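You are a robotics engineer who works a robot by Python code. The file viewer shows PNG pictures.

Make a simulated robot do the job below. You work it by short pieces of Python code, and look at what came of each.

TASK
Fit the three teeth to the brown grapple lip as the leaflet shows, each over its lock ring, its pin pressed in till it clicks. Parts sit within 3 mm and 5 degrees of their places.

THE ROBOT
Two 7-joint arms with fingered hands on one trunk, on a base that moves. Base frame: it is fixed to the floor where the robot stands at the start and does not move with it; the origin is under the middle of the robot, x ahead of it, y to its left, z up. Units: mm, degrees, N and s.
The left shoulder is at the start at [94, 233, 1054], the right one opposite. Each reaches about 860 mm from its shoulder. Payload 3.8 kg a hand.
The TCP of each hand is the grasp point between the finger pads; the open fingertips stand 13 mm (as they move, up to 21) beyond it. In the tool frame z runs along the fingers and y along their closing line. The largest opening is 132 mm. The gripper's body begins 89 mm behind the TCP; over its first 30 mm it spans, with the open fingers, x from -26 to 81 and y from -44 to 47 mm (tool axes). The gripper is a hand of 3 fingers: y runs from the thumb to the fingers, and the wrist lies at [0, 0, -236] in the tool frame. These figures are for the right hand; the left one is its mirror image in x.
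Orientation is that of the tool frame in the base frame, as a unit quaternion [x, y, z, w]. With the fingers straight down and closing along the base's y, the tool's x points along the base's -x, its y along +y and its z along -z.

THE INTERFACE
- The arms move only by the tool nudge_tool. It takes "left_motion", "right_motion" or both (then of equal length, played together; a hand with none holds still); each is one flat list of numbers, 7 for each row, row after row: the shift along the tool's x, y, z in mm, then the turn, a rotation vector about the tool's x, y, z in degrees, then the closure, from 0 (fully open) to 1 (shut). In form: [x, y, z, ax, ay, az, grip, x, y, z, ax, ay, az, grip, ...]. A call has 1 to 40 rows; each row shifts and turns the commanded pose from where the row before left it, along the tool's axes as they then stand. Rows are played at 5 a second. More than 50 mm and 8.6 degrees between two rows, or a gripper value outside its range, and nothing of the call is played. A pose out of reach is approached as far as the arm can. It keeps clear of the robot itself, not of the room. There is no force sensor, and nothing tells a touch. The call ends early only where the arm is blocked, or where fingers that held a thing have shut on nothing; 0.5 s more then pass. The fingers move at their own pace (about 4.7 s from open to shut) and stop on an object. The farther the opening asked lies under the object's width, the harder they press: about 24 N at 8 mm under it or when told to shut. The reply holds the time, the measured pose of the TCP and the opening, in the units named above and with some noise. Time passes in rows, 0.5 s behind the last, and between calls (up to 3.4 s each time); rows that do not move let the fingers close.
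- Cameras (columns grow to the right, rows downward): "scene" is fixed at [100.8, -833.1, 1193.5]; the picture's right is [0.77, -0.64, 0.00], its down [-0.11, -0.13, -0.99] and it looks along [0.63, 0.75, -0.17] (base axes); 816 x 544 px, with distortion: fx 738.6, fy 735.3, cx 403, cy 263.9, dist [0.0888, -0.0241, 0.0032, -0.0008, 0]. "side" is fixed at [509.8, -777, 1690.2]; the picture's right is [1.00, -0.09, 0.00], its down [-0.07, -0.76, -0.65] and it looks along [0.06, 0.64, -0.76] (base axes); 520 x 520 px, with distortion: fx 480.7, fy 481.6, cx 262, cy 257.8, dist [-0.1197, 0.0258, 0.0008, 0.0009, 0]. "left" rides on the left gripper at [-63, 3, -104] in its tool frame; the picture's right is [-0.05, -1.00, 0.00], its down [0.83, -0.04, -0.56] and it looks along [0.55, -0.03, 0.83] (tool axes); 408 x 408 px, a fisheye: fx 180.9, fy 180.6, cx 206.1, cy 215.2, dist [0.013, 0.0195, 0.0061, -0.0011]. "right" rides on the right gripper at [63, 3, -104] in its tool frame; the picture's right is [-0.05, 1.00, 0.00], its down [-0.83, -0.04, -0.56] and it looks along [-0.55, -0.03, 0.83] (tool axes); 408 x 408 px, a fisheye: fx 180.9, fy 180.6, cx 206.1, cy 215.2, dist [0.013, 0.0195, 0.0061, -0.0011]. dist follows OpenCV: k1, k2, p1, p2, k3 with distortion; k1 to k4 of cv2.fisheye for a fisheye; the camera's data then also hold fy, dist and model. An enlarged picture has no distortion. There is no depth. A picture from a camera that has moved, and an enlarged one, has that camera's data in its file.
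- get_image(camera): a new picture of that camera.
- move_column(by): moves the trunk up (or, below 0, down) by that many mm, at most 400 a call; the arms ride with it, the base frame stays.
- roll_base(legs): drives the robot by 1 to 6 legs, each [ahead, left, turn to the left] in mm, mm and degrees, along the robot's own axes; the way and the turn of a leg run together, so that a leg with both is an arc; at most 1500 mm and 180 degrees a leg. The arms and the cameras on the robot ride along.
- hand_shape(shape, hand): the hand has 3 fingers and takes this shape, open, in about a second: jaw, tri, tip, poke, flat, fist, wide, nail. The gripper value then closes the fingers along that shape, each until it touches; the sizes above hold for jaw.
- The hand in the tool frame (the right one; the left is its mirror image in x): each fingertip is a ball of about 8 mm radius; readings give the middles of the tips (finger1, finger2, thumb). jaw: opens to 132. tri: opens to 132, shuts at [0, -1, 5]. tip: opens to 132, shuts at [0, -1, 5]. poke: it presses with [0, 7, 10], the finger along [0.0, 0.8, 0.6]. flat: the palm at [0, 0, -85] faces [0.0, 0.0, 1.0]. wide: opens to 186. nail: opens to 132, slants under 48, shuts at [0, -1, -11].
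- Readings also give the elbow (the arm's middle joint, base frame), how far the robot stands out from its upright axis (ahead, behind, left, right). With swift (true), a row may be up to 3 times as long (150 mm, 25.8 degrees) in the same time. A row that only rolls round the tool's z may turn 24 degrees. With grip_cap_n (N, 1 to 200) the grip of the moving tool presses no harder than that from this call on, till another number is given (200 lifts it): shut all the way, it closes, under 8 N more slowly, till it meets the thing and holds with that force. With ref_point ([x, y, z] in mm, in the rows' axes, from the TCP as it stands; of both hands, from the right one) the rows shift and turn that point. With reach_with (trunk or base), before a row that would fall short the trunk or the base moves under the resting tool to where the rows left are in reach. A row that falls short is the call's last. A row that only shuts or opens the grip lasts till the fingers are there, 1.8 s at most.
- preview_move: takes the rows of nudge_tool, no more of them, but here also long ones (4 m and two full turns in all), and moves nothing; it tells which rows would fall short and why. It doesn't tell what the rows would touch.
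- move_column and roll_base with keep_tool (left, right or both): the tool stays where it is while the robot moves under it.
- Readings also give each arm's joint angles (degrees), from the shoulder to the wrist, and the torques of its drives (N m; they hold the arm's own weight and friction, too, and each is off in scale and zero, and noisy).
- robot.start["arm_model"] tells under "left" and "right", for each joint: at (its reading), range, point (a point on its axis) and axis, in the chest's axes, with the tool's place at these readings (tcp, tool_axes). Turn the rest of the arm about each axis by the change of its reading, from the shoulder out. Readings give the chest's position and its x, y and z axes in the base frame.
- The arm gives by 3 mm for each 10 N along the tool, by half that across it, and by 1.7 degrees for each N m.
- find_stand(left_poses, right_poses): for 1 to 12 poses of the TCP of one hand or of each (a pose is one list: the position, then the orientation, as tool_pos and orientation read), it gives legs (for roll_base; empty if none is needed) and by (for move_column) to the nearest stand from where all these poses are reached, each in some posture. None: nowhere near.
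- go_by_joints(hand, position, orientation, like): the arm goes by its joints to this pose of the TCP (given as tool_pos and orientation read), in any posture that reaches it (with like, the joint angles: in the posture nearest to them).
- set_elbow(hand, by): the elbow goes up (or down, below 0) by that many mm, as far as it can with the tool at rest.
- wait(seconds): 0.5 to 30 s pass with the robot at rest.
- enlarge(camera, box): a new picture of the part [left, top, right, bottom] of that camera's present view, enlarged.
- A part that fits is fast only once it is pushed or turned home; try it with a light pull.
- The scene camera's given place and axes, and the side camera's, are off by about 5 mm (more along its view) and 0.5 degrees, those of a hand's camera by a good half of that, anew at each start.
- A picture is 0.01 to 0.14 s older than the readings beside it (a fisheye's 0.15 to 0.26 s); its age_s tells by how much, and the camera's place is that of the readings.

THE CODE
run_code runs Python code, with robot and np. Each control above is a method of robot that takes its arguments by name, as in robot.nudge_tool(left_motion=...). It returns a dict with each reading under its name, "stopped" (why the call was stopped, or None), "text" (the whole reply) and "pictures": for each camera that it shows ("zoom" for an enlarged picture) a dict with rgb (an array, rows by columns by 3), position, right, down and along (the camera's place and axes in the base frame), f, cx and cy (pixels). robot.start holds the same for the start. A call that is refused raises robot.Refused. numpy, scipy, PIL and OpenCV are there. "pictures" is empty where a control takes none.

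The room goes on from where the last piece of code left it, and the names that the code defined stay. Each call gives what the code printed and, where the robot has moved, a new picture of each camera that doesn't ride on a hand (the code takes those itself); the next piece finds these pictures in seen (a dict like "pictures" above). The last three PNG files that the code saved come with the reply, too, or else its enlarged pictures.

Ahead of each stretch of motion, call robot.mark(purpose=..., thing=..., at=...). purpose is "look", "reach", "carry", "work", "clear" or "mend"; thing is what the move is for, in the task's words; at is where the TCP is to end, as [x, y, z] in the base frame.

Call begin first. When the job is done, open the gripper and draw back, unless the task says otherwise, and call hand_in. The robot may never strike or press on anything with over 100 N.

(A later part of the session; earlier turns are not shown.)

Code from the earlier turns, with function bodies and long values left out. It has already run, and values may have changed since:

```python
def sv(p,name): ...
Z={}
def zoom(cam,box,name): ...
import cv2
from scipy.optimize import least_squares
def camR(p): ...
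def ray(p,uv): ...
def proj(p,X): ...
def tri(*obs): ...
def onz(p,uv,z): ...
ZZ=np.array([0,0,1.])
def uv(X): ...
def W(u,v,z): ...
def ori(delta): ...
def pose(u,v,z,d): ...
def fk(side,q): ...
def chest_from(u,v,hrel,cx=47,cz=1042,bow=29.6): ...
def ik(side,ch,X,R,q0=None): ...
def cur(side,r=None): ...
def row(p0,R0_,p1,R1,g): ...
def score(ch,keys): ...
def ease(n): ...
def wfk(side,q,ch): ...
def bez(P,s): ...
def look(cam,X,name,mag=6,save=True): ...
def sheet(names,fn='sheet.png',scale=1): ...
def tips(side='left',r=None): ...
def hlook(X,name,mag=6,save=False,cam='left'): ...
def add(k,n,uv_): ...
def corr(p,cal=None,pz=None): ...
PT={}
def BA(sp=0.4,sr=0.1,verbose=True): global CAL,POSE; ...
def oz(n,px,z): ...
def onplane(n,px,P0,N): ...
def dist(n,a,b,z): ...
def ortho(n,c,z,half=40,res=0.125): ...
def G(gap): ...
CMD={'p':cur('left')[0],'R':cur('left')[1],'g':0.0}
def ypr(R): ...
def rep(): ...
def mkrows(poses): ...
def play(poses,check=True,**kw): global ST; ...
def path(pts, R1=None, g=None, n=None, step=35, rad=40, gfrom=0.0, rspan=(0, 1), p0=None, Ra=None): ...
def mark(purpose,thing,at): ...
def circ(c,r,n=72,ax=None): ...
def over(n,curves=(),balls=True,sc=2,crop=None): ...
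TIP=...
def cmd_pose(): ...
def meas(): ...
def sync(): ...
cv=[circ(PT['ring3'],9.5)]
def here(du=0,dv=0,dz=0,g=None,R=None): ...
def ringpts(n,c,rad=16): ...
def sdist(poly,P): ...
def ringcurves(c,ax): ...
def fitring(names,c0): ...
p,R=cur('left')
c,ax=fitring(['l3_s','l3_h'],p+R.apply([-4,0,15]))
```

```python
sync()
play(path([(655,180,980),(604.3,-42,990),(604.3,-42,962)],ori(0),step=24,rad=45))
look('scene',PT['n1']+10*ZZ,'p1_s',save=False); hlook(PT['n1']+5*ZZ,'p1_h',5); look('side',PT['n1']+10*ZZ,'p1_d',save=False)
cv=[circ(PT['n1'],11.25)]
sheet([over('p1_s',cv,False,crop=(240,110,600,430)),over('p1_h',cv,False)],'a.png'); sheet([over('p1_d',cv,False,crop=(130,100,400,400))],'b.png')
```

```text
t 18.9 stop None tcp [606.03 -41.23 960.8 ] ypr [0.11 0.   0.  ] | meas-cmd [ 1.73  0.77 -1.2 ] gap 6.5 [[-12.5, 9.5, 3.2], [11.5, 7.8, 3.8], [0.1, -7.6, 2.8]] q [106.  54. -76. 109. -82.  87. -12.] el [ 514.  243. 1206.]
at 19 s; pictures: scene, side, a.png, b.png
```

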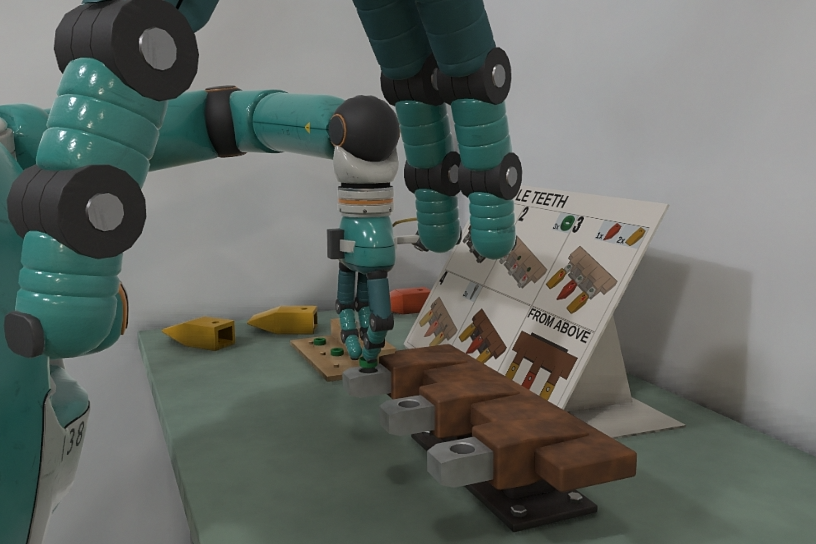

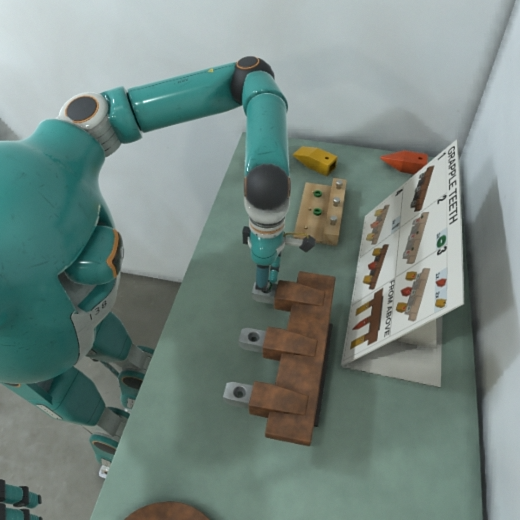

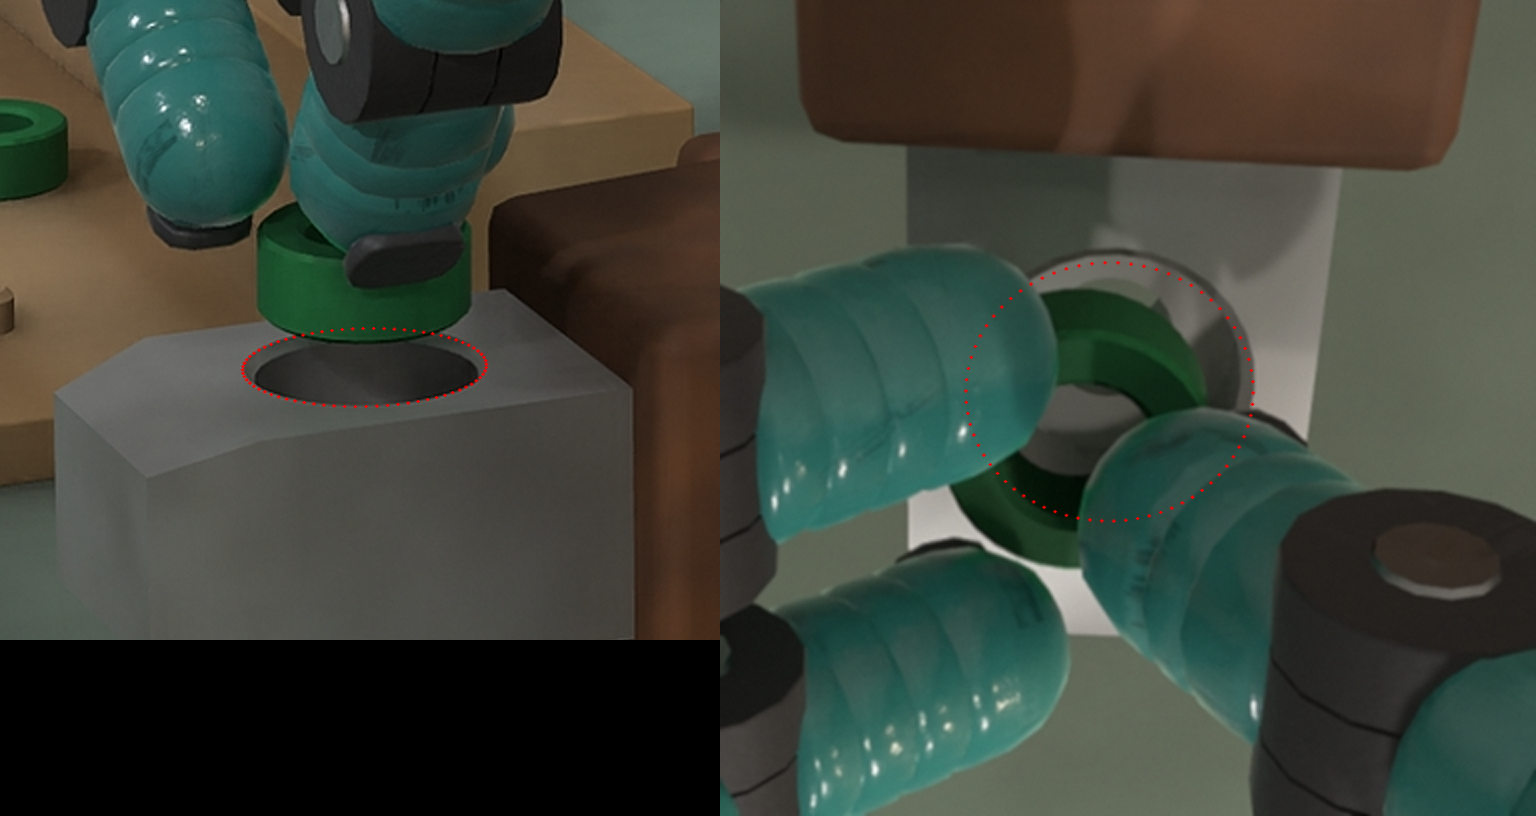

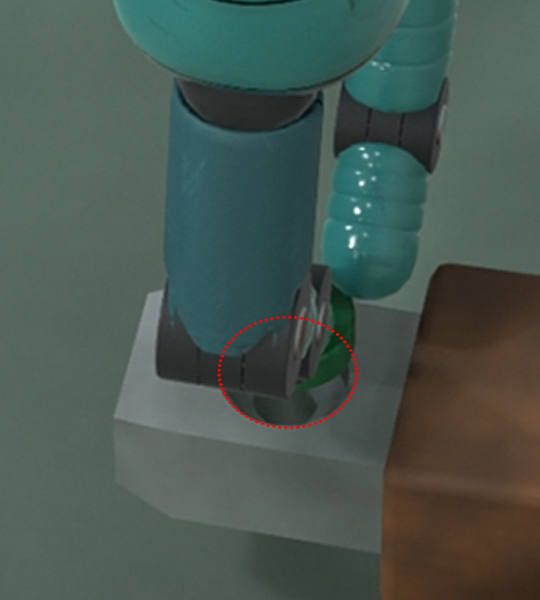

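```python
def ext(q,curves):
    P=np.vstack([proj(q,c) for c in curves]); return dict(l=P[:,0].min(),r=P[:,0].max(),t=P[:,1].min(),b=P[:,1].max())
def unsheet(d,off=(0,0),crop=(0,0),sc=2):
    return {k:((v-off[0]+.5)/sc-.5+crop[0] if k in 'lr' else (v-off[1]+.5)/sc-.5+crop[1]) for k,v in d.items()}
def anchor(n,curves,e):
    q=corr(n); M=camR(q); p0=q['position']
    def f(x):
        q['position']=p0+M[0]*x[0]+M[1]*x[1]; E=ext(q,curves); return [E[k]-v for k,v in e.items()]
    s=least_squares(f,[0,0]); f(s.x); print('camera shift',s.x); return q
def solve(model,c0,obs):
    def f(c):
        r=[]
        for q,e in obs: E=ext(q,model(c)); r+=[E[k]-v for k,v in e.items()]
        return r
    s=least_squares(f,c0); print('res px',s.fun); return s.x
ringm=lambda c:ringcurves(c,ZZ)
qh=anchor('p1_h',[circ(PT['n1'],11.25)],unsheet(dict(t=248,r=1254),(720,0)))
c=solve(ringm,PT['n1']+8*ZZ,[(qh,unsheet(dict(t=287,b=568,r=1208),(720,0))),(corr('p1_s'),unsheet(dict(l=257,r=471,b=343),crop=(240,110)))])
print(uv(c-PT['n1']))
p,R=cur('left'); print('ring in tool',R.inv().apply(c-meas()))
RING_CAM=camR(qh)@(c-qh['position']); print(RING_CAM)
```

```text
camera shift [-0.1   1.07]
res px [-3.39 -0.43  2.05 -3.51 -1.75 -1.84]
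[0.66 2.79 8.7 ]
ring in tool [ 0.22  1.03 14.83]
[ -1.66 -13.81 133.49]
at 19 s; pictures: none, as the robot has not moved
```

```python
def ringcurves(c,ax): return [circ(c+3.7*ax,9.85,90,ax),circ(c-3.7*ax,9.85,90,ax)]
play([here(-0.6,-2,-1.5),here(-0.8,-2.6,-3.5)],check=False)
look('scene',PT['n1']+10*ZZ,'p1b_s',save=False); hlook(PT['n1']+5*ZZ,'p1b_h',5)
sheet([over('p1b_s',[],False,crop=(240,110,600,430)),over('p1b_h',[],False)],'a.png')
```

```text
t 19.6 stop None tcp [603.21 -42.94 958.3 ] ypr [ 0.11 -0.11  0.02] | meas-cmd [-0.29  1.66 -0.2 ] gap 6.5 [[-12.5, 9.5, 3.2], [11.5, 7.8, 3.8], [0.1, -7.6, 2.8]] q [106.  54. -76. 109. -82.  87. -12.] el [ 518.  242. 1208.]
at 20 s; pictures: scene, side, a.png
```

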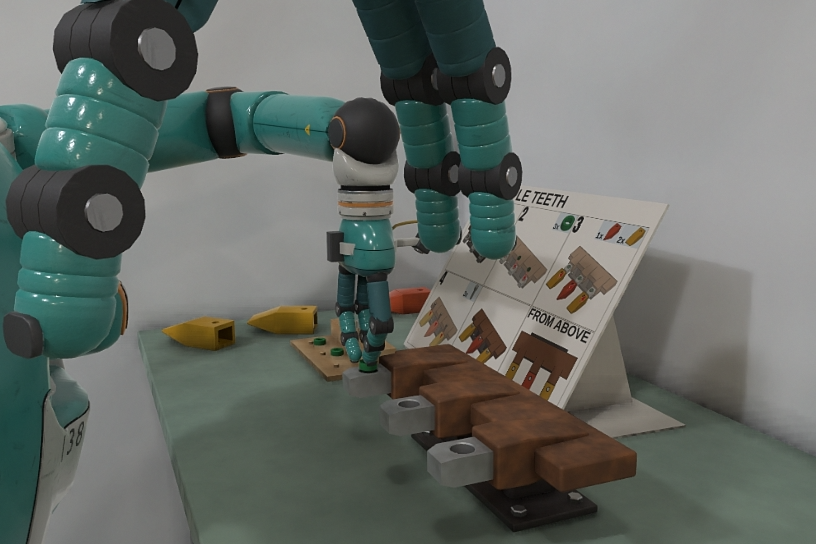

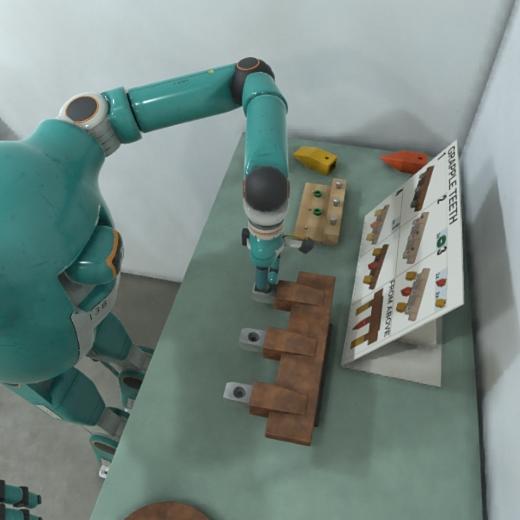

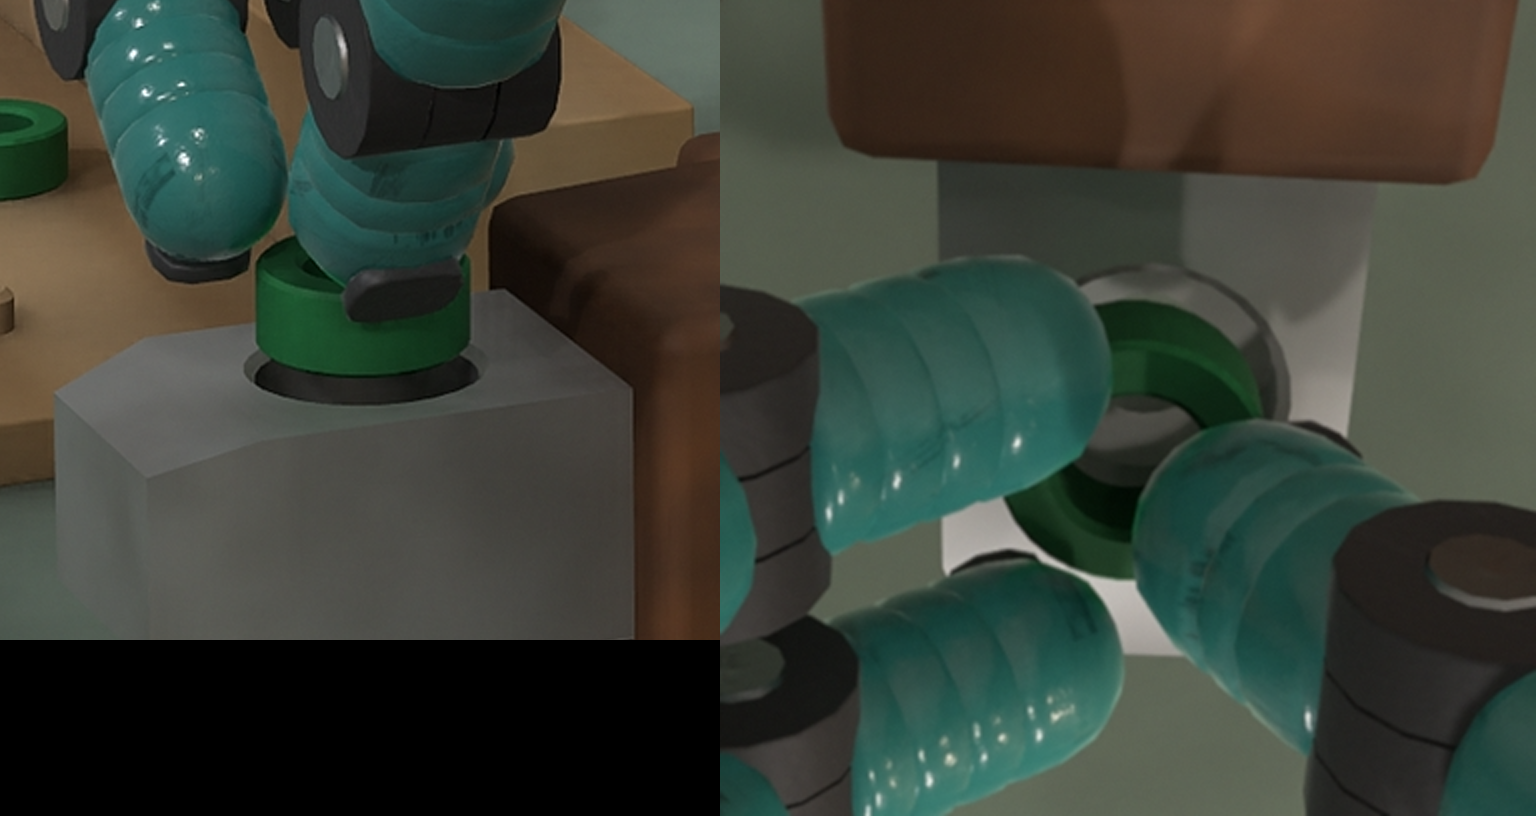

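```python
qh=anchor('p1b_h',[circ(PT['n1'],11.25)],unsheet(dict(t=264,r=1291),(720,0)))
c=solve(ringm,PT['n1']+8*ZZ,[(qh,unsheet(dict(t=298,b=580,r=1262),(720,0))),(corr('p1b_s'),unsheet(dict(l=255,r=470,b=376),crop=(240,110)))])
print(uv(c-PT['n1'])); print(uv(Z['p1b_h']['position']-Z['p1_h']['position']))
```

```text
camera shift [-2.89  0.18]
res px [-1.9  -1.06  1.6  -1.9  -2.09 -1.54]
[-0.03  1.12  6.04]
[-1.46 -4.43 -2.5 ]
at 20 s; pictures: none, as the robot has not moved
```

```python
play([here(0.1,-1.2,-1.2),here(0.1,-1.3,-3.5),here(0.1,-1.3,-5.8)],check=False)
look('scene',PT['n1']+10*ZZ,'p1c_s',save=False); hlook(PT['n1']+5*ZZ,'p1c_h',5)
sheet([over('p1c_s',[],False,crop=(240,110,600,430)),over('p1c_h',[],False)],'a.png')
```

```text
t 20.4 stop None tcp [603.63 -45.   952.  ] ypr [ 0.11 -0.11  0.02] | meas-cmd [ 0.03  0.9  -0.7 ] gap 6.6 [[-12.0, 11.2, 5.1], [11.5, 7.8, 3.8], [-0.2, -7.7, 2.5]] q [105.  54. -77. 109. -83.  86. -11.] el [ 515.  239. 1202.]
at 20 s; pictures: scene, side, a.png
```

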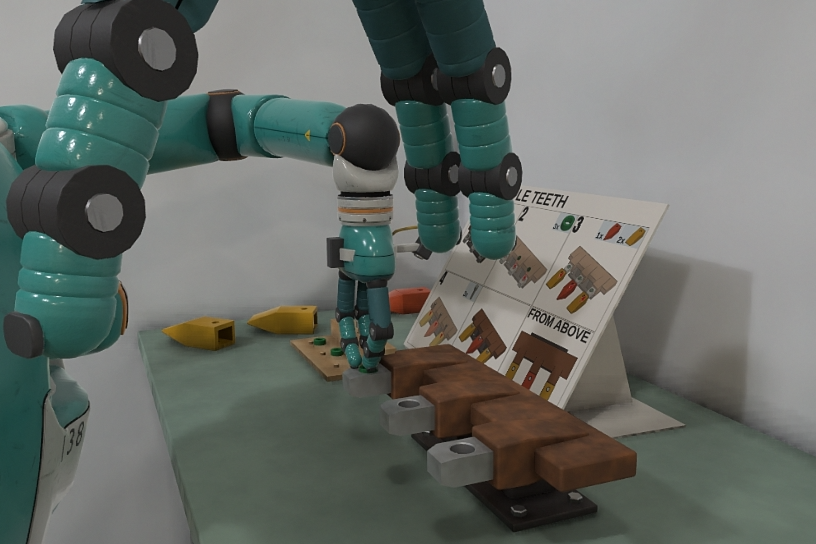

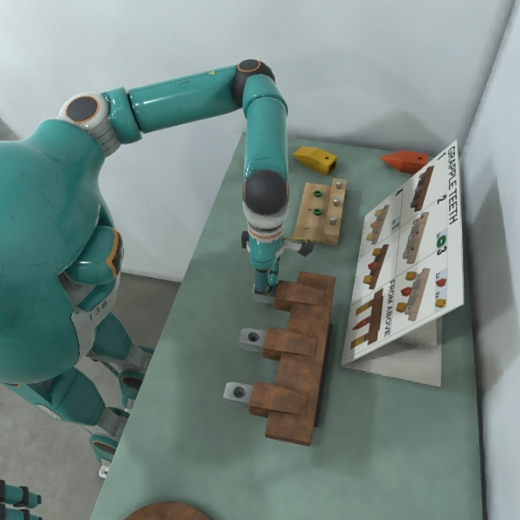

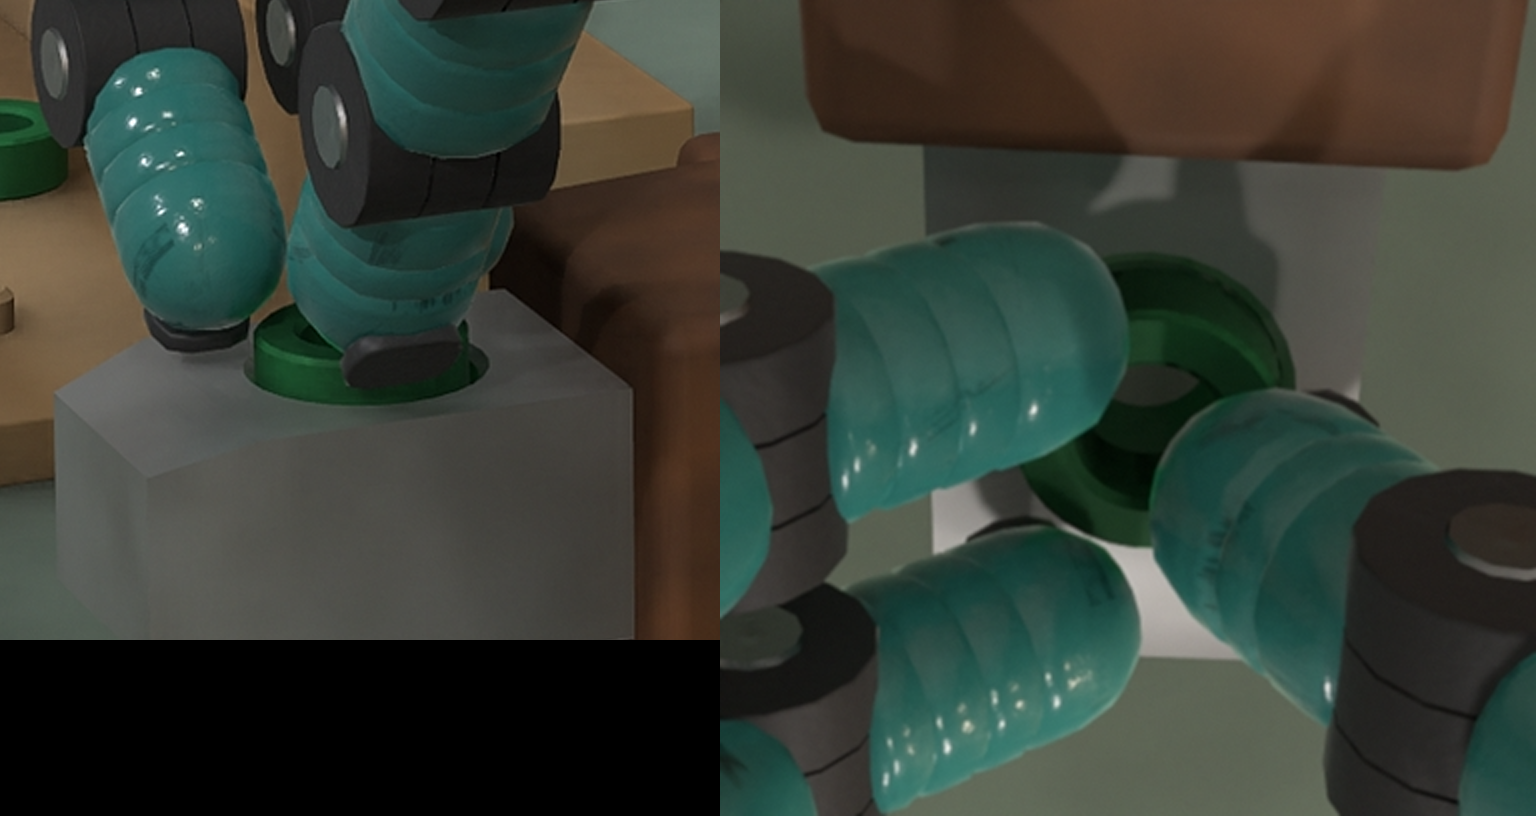

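```python
mark('clear','lock ring',(604,-45,955))
play([here(g=G(30))],check=False)
look('scene',PT['n1']+10*ZZ,'p1d_s',save=False); hlook(PT['n1']+5*ZZ,'p1d_h',5)
sheet([over('p1d_s',[],False,crop=(240,110,600,430)),over('p1d_h',[],False)],'a.png')
```

```text
t 21.4 stop None tcp [603.51 -44.94 952.3 ] ypr [ 0.11 -0.11  0.02] | meas-cmd [-0.09  0.96 -0.4 ] gap 29.2 [[-12.3, 23.2, 4.8], [11.9, 22.8, 4.3], [0.6, -23.9, 5.2]] q [105.  54. -77. 109. -83.  86. -11.] el [ 516.  241. 1206.]
at 21 s; pictures: scene, side, a.png
```

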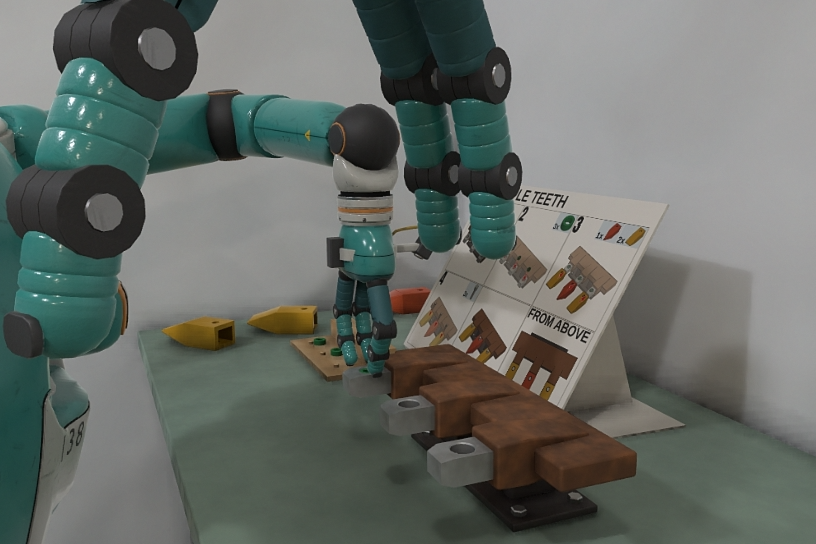

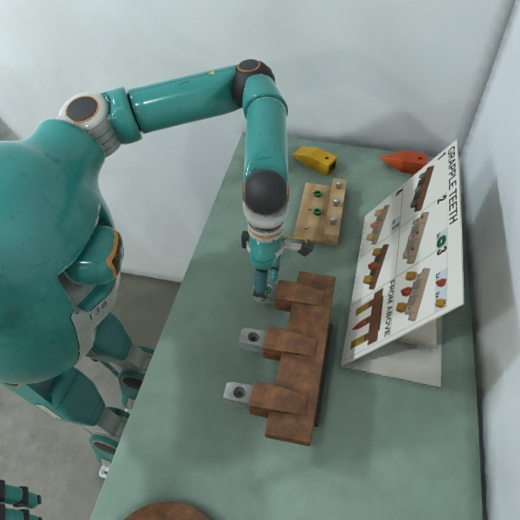

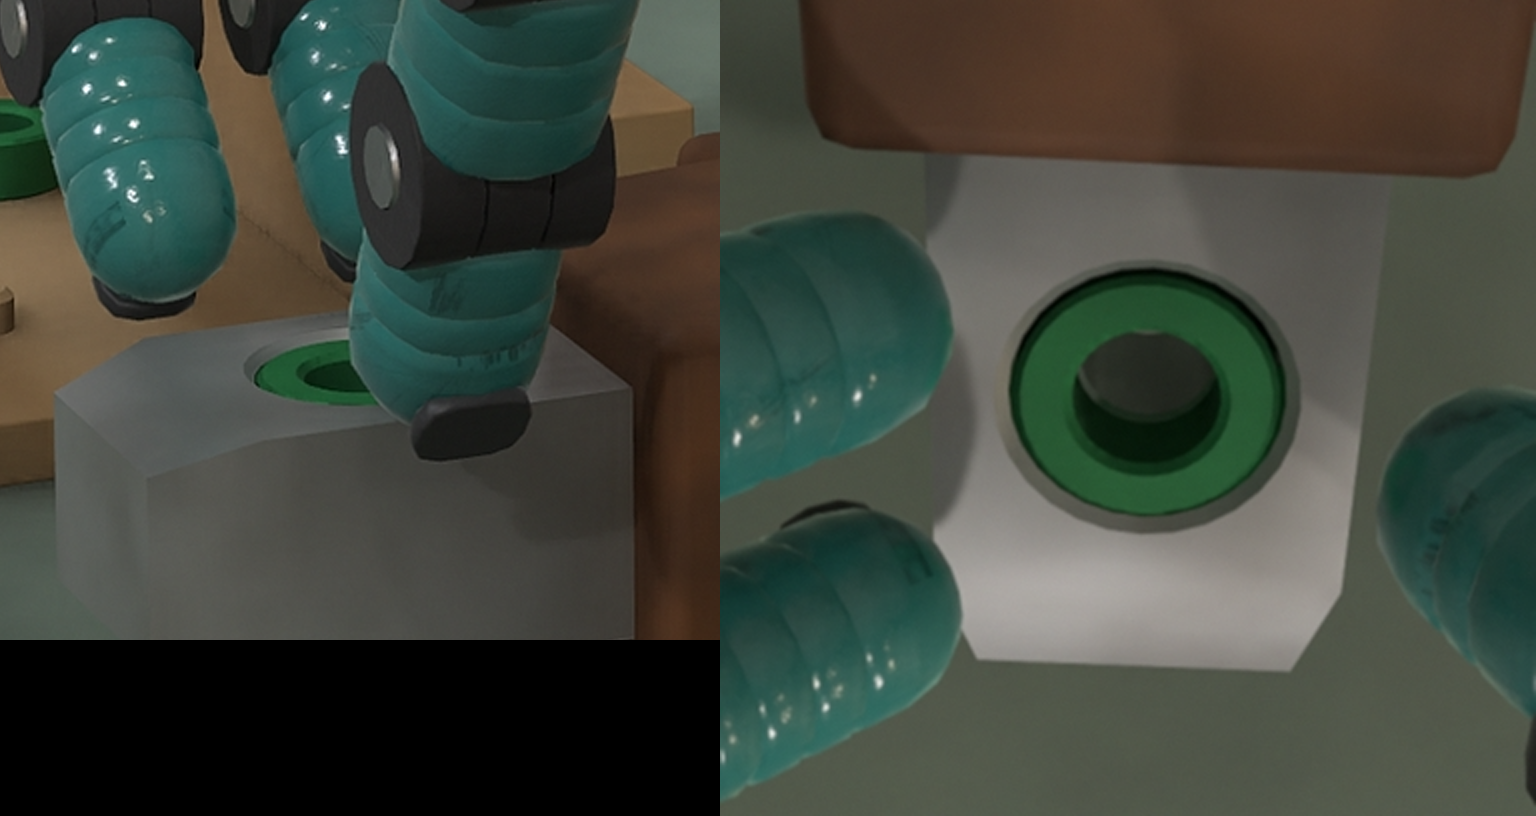

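```python
def us(x,y,off=720,crop=(0,0)): return ((x-off+.5)/2-.5+crop[0],(y+.5)/2-.5+crop[1])
add('n1','p1d_h',us(1148,397)); add('n1tipL','p1d_h',us(977,659)); add('n1tipR','p1d_h',us(1291,671))
add('ring3','g3_h',us(1161,446,740)); add('trayB','g3_h',us(1403,773,740))
TIP=[t for t in TIP if t[0]!='h3_h']
BA(sp=0.9,sr=0.12)
pc,Rc=cmd_pose(); print('cmd',uv(pc),ypr(Rc),uv(CMD['p']))
q=corr('p1d_h'); print('cam in tool',Rc.inv().apply(q['position']-pc))
for n,pp in [('h3_h',W(668.61,207.47,904.95)),('g3_h',W(668.3,207.9,872.4))]: print(ori(0).inv().apply(corr(n)['position']-pp))
```

```text
cost 41.765967522603695 156
{'scene': array([ -4.91,  -2.06, -12.63,   0.45,  -0.31,  -0.38]), 'side': array([-1.94, -1.49, -2.9 , -0.04,  0.12,  0.05]), 'left': array([ 0.01, -1.39,  1.31, -0.09, -0.05, -0.17])}
{1.8: array([-0.77, -0.36,  0.28,  0.07, -0.04, -0.07]), 7.4: array([ 0.19, -1.  , -0.68, -0.1 , -0.06,  0.05]), 11.2: array([ 0.06, -0.09,  0.78,  0.06,  0.06, -0.04]), 12.7: array([ 0.52, -0.15, -0.43, -0.04, -0.01,  0.02]), 21.4: array([ 0.17,  1.33, -0.1 , -0.01,  0.05,  0.01])}
[(('pin1', 'd_tray'), np.float64(1.6)), (('pin3', 'd_tray'), np.float64(2.0)), (('blockC', 'd_tray'), np.float64(2.1)), (('blockC', 'c2_tray'), np.float64(2.0))]
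ring1 [662.79 334.81 865.42]
ring2 [670.23 269.43 865.45]
ring3 [669.69 206.88 865.18]
pin1 [712.7  341.79 905.34]
pin2 [712.72 276.98 905.21]
pin3 [712.72 212.38 905.03]
blockA [695.13 376.92 885.86]
blockB [695.54 177.42 885.23]
blockC [730.08 177.69 885.23]
trayA [625.25 377.43 857.63]
trayB [625.25 177.34 857.35]
trayB0 [625.75 178.21 849.46]
n1 [605.22 -42.39 936.47]
n2 [ 605.25 -152.55  936.5 ]
n3 [ 605.22 -262.74  936.57]
n1tipR [579.03 -55.54 933.68]
n1tipL [579.   -29.49 933.77]
n2tipR [ 579.29 -165.9   933.74]
n2tipL [ 579.13 -139.47  933.37]
n3tipR [ 579.09 -276.47  933.85]
n3tipL [ 579.11 -250.11  933.86]
n3tipRb [ 579.18 -276.36  915.85]
yAhole [514.21 421.38 889.82]
yBhole [669.73 450.6  889.45]
yA_c1 [508.45 391.79 889.29]
yA_c2 [544.5  420.75 889.69]
yA_c1b [508.77 395.2  849.51]
yA_t1 [436.84 482.18 870.44]
yB_c1 [677.91 421.81 888.26]
yB_c2 [697.48 464.05 888.94]
yB_c1b [678.02 423.38 849.94]
yB_t1 [574.74 471.78 869.49]
rhole [919.39 507.69 888.92]
rtip [814.38 512.55 869.64]
rsh1 [872.51 483.61 889.8 ]
rsh2 [876.45 532.02 889.02]
rc2 [940.41 532.27 888.05]
leafTL [ 937.9   280.15 1114.73]
leafTR [ 922.6  -140.08 1115.46]
leafBL [789.1  287.96 853.91]
cmd [604.63 -44.97 952.7 ] [ 0.   -0.01 -0.01] [603.6 -45.9 952.7]
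cam in tool [ -62.15    4.24 -101.91]
[ -65.86    3.   -103.57]
[ -64.69    3.82 -103.51]
at 21 s; pictures: scene, side
```

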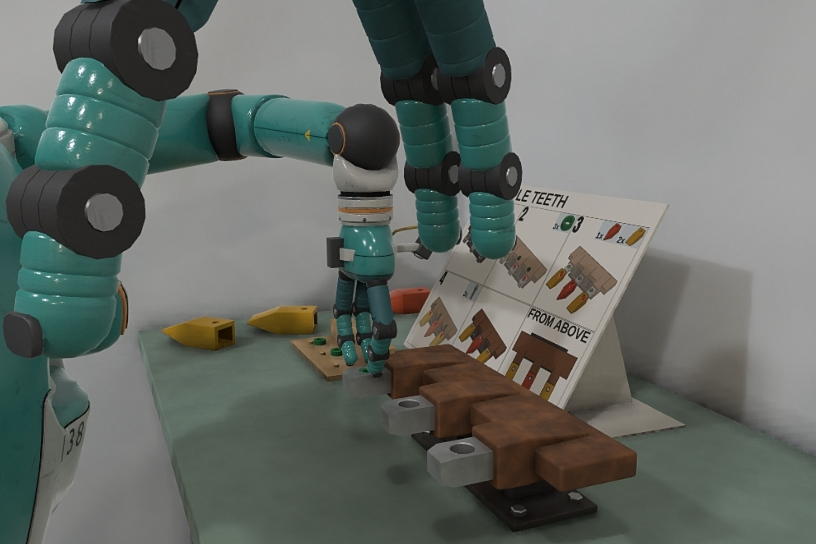

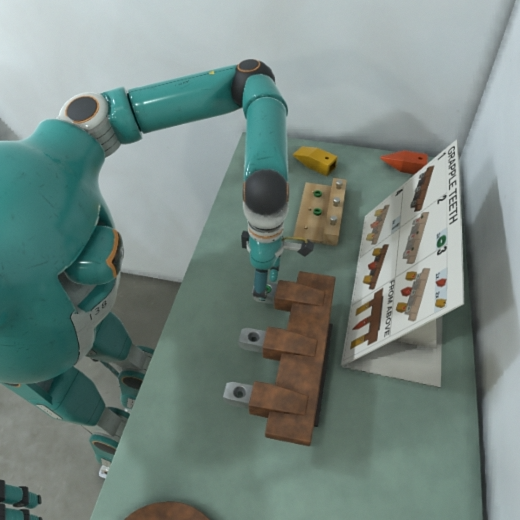

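```python
CMD['p']=pc; CMD['R']=Rc
tg=(669.7,272.8,872.3)
mark('reach','lock ring',tg)
play(path([(604.6,-45,985),(660,200,960),(tg[0],tg[1],925),tg],ori(0),G(32),step=27,rad=40))
look('scene',W(670,270,880),'g2_s',save=False); hlook(W(670,270,866),'g2_h',4)
cv=[circ(PT['ring2'],9.5)]
sheet([over('g2_s',cv,crop=(250,120,610,440)),over('g2_h',cv)],'a.png')
```

```text
t 24.9 stop None tcp [671.19 273.94 873.1 ] ypr [0.11 0.   0.  ] | meas-cmd [1.49 1.14 0.8 ] gap 31.6 [[-12.5, 23.9, 5.2], [11.9, 22.8, 4.3], [0.4, -24.4, 3.7]] q [ 86.  83. -79.  91. -83.  75. -63.] el [ 401.  379. 1183.]
at 25 s; pictures: scene, side, a.png
```

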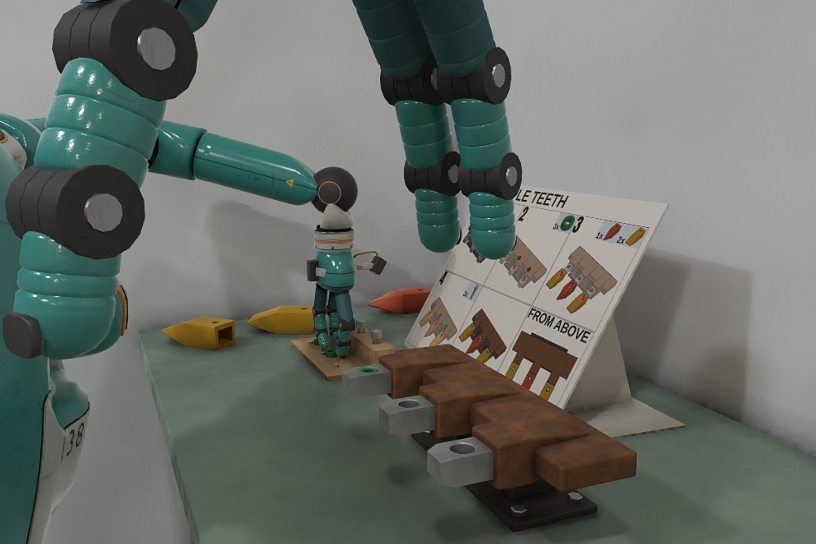

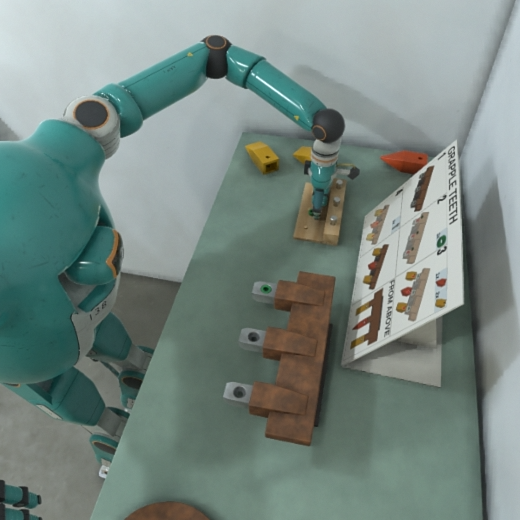

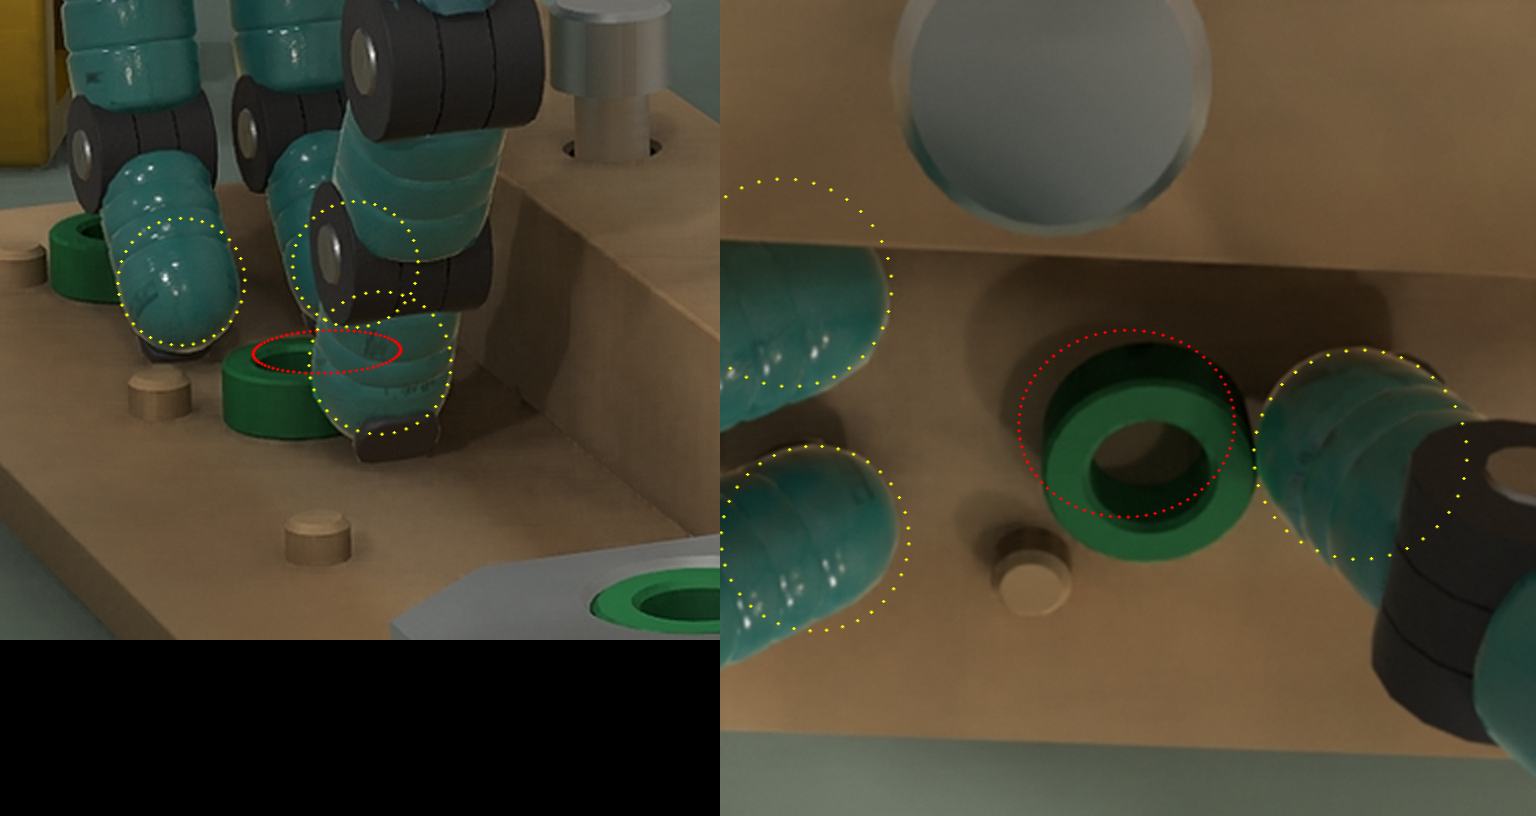

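```python
cv=[circ(PT['ring2'],9.5),circ(PT['ring1'],9.5),circ(PT['pin2'],7.2)]
sheet([over('l3_s',cv,False,crop=(150,260,420,440)),over('p1d_s',cv,False,crop=(60,70,330,250)),over('g2_s',cv,False,crop=(220,180,490,360))],'a.png',0.95)
qh=corr('g2_h')
print(oz('g2_h',us(1150,471),865.4), oz('g2_h',us(1031,588),863),oz('g2_h',us(1052,75),905.2))
print(oz('g3_h',us(1161,446,740),865.4),oz('g3_h',us(1091,606,740),863))
for n,px in [('g2_h',us(1150,471)),('g3_h',us(1161,446,740)),('g3b_h',us(1121,421,740))]: print(n,oz(n,px,865.4)-uv(corr(n)['position']))
c=solve(ringm,PT['ring2']-4*ZZ,[(qh,unsheet(dict(t=342,b=563,r=1258,l=1042),(720,0))),(corr('g2_s'),unsheet(dict(l=222,b=440),crop=(250,120)))]); print(uv(c))
```

```text
[665.76 266.96 865.4 ] [650.32 277.23 863.  ] [712.75 277.08 905.2 ]
[669.83 206.86 865.4 ] [650.34 212.51 863.  ]
g2_h [ -67.77   -9.87 -109.23]
g3_h [ -63.16   -4.86 -110.51]
g3b_h [ -61.31   -1.17 -109.93]
res px [-1.2   0.48  0.87 -0.53 -1.2  -0.22]
[665.34 266.91 861.73]
at 25 s; pictures: a.png
```

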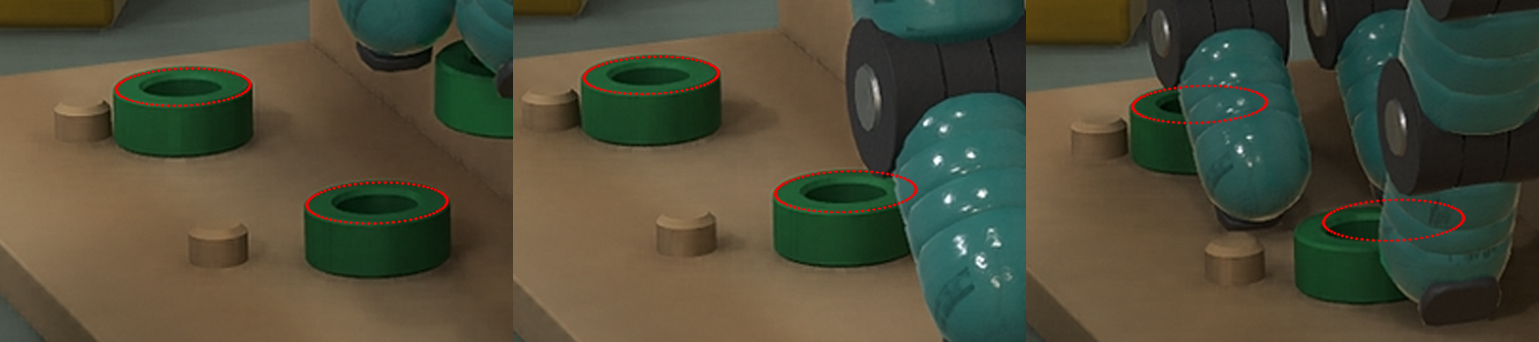

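```python
play([here(-2.6,0,0.3),here(-5.2,0,0.3),here(-5.2,2,0),here(-5.2,4,-0.9),here(-5.2,4,-0.9,1.0)],check=False,grip_cap_n=8)
look('scene',W(670,270,880),'g2b_s',save=False); hlook(W(666,278,866),'g2b_h',4)
sheet([over('g2b_s',[],False,crop=(230,120,590,440)),over('g2b_h',[],False)],'a.png')
```

```text
t 28.4 stop None tcp [664.45 278.15 871.7 ] ypr [0.11 0.02 0.11] | meas-cmd [-0.05  1.35  0.3 ] gap 0.0 [[-12.0, 4.6, 4.1], [11.9, 5.9, 4.9], [-0.6, -5.0, 3.0]] q [ 86.  84. -79.  92. -83.  75. -63.] el [ 395.  382. 1184.]
at 28 s; pictures: scene, side, a.png
```

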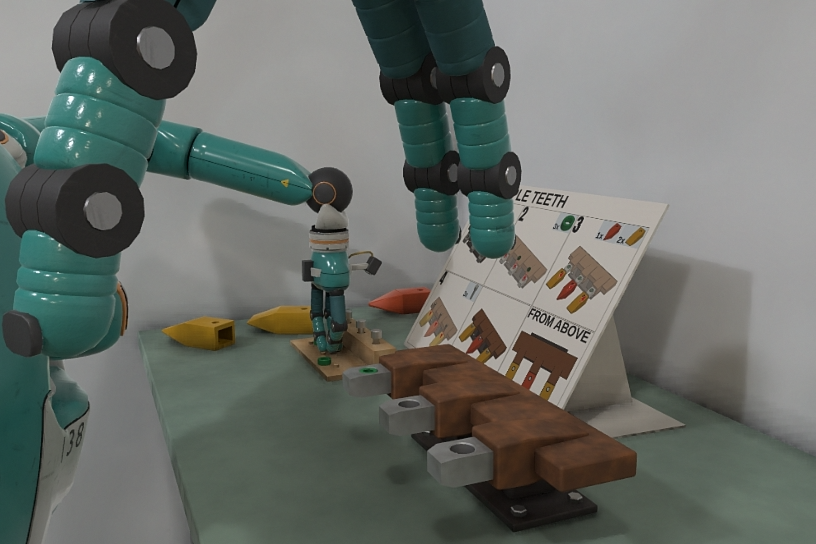

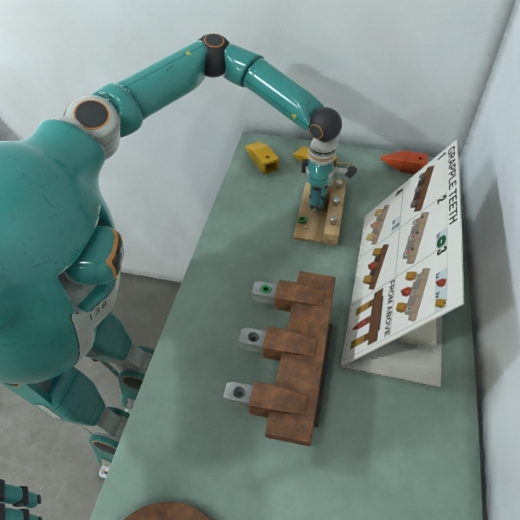

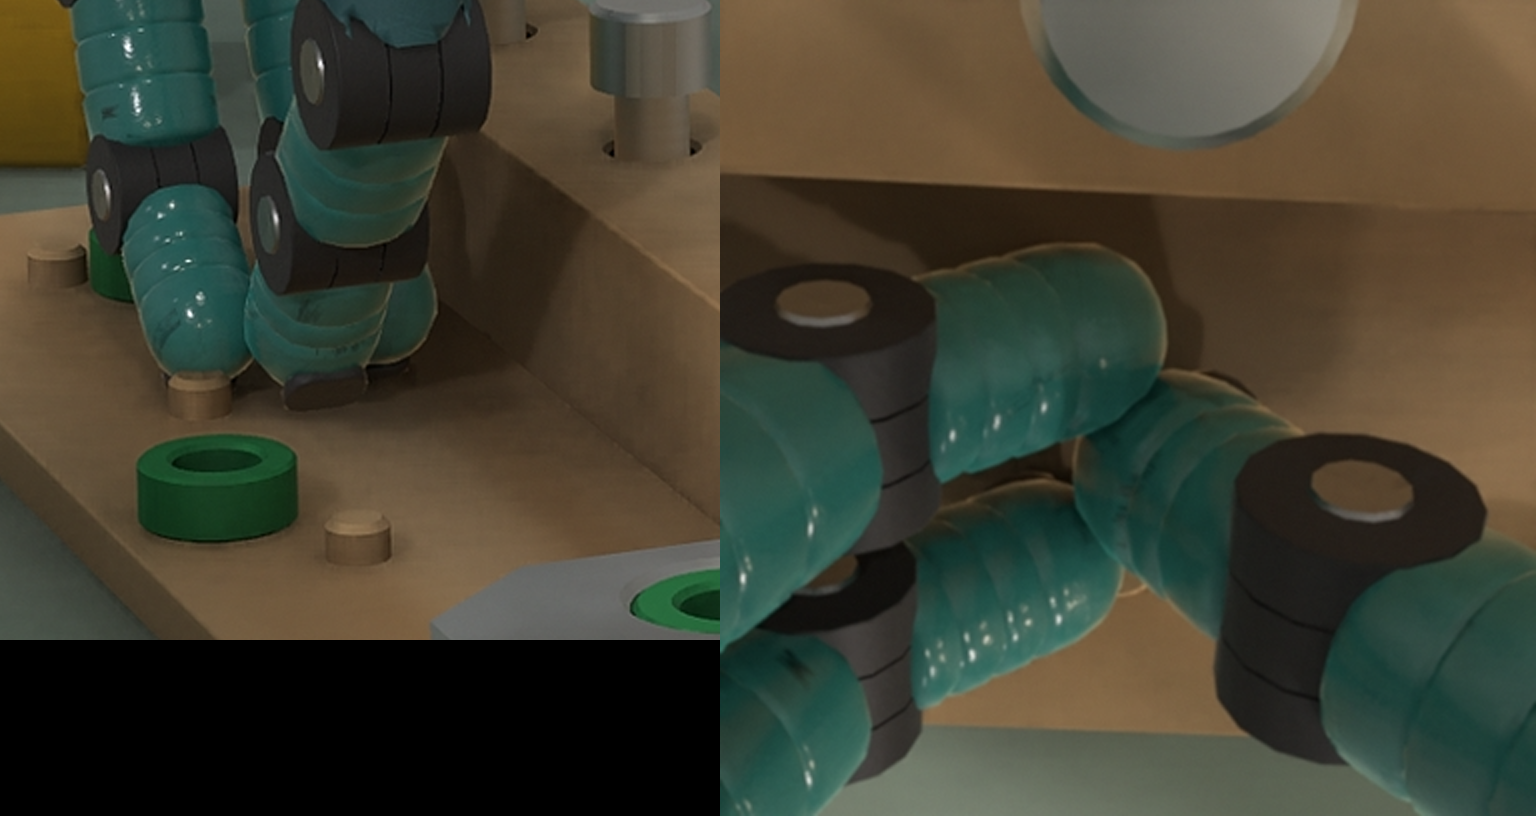

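```python
look('side',W(640,240,866),'m_d',save=False); hlook(W(637,238,864),'m_h',4)
c=solve(ringm,W(637,238,861.5),[(corr('g2b_s'),unsheet(dict(l=137,r=298,b=541,t=435),crop=(230,120)))]); print(uv(c))
print(oz('g2b_s',us(217.5,460,0,(230,120)),865.4))
c=onz(corr('g2b_s'),us(217.5,460,0,(230,120)),865.4)
sheet([over('m_d',[circ(c,9.5)],False,crop=(110,80,460,420)),over('m_h',[circ(c,9.5)],False)],'a.png')
```

```text
res px [ 0.02 -0.02  0.03 -0.03]
[638.84 233.39 861.79]
[638.86 233.22 865.4 ]
at 28 s; pictures: a.png
```

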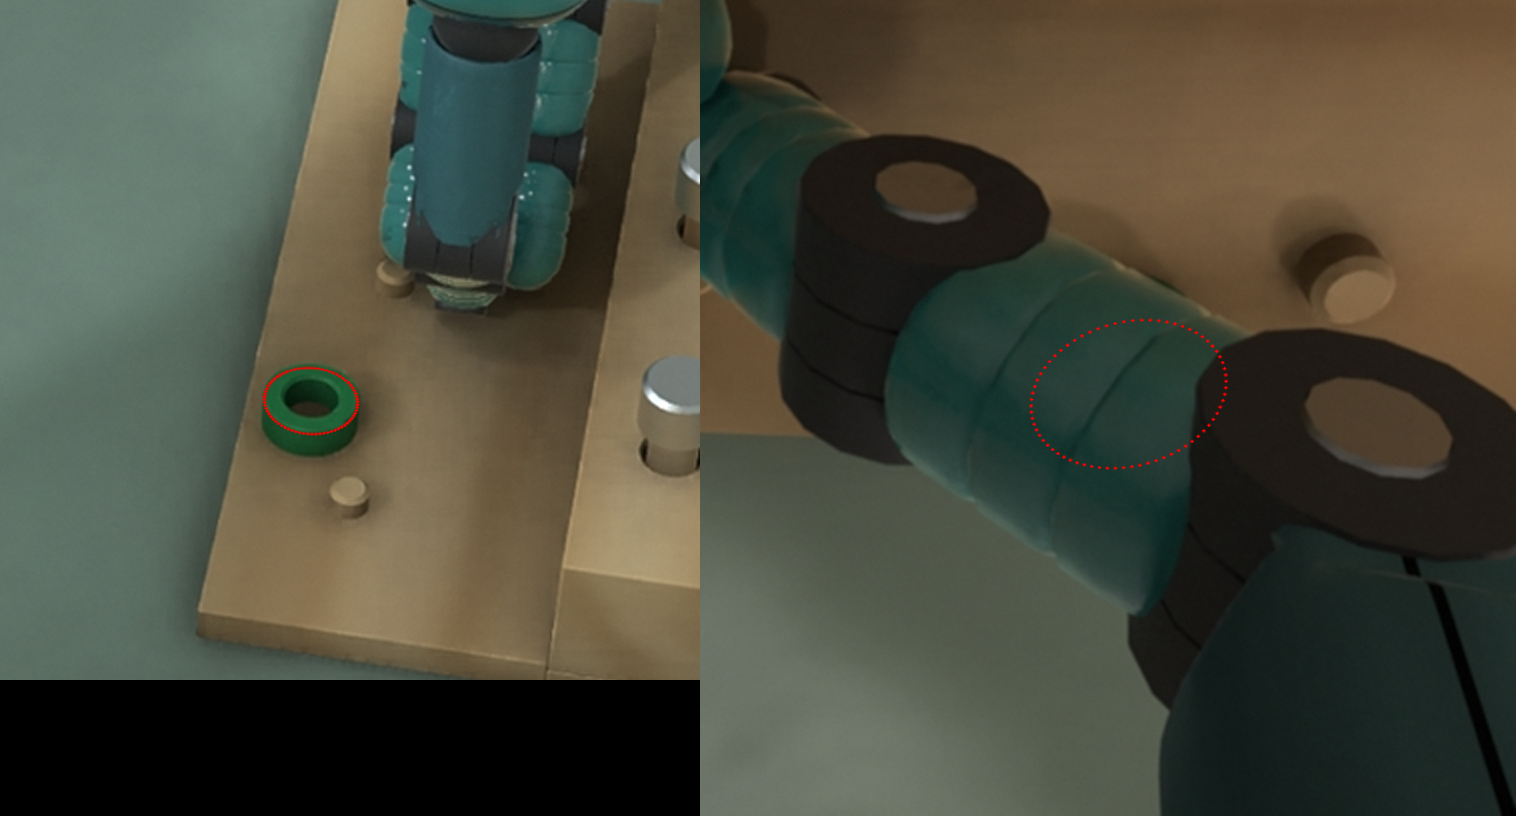

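```python
CAMV=np.array([-61.7,2.0,-103.3])
PT['ring2b']=W(638.7,234,865.4)
c0=uv(CMD['p']); mark('mend','lock ring',(637.5,232.5,871.5))
play(path([(c0[0],c0[1],897),(637.5,232.5,900),(637.5,232.5,886)],ori(-10),G(32),n=8,rad=20,gfrom=0.15))
hlook(PT['ring2b'],'m2_h',4); look('scene',PT['ring2b']+15*ZZ,'m2_s',save=False)
sheet([over('m2_s',[circ(PT['ring2b'],9.5)],False,crop=(230,120,590,440)),over('m2_h',[circ(PT['ring2b'],9.5)],False)],'a.png')
```

```text
t 30.5 stop None tcp [637.21 233.44 885.7 ] ypr [-9.83  0.    0.  ] | meas-cmd [-0.29  0.94 -0.3 ] gap 31.1 [[-11.8, 24.4, 5.9], [12.4, 24.1, 4.8], [0.3, -25.5, 3.7]] q [ 87.  86. -78. 103. -85.  76. -62.] el [ 388.  384. 1192.]
at 30 s; pictures: scene, side, a.png
```

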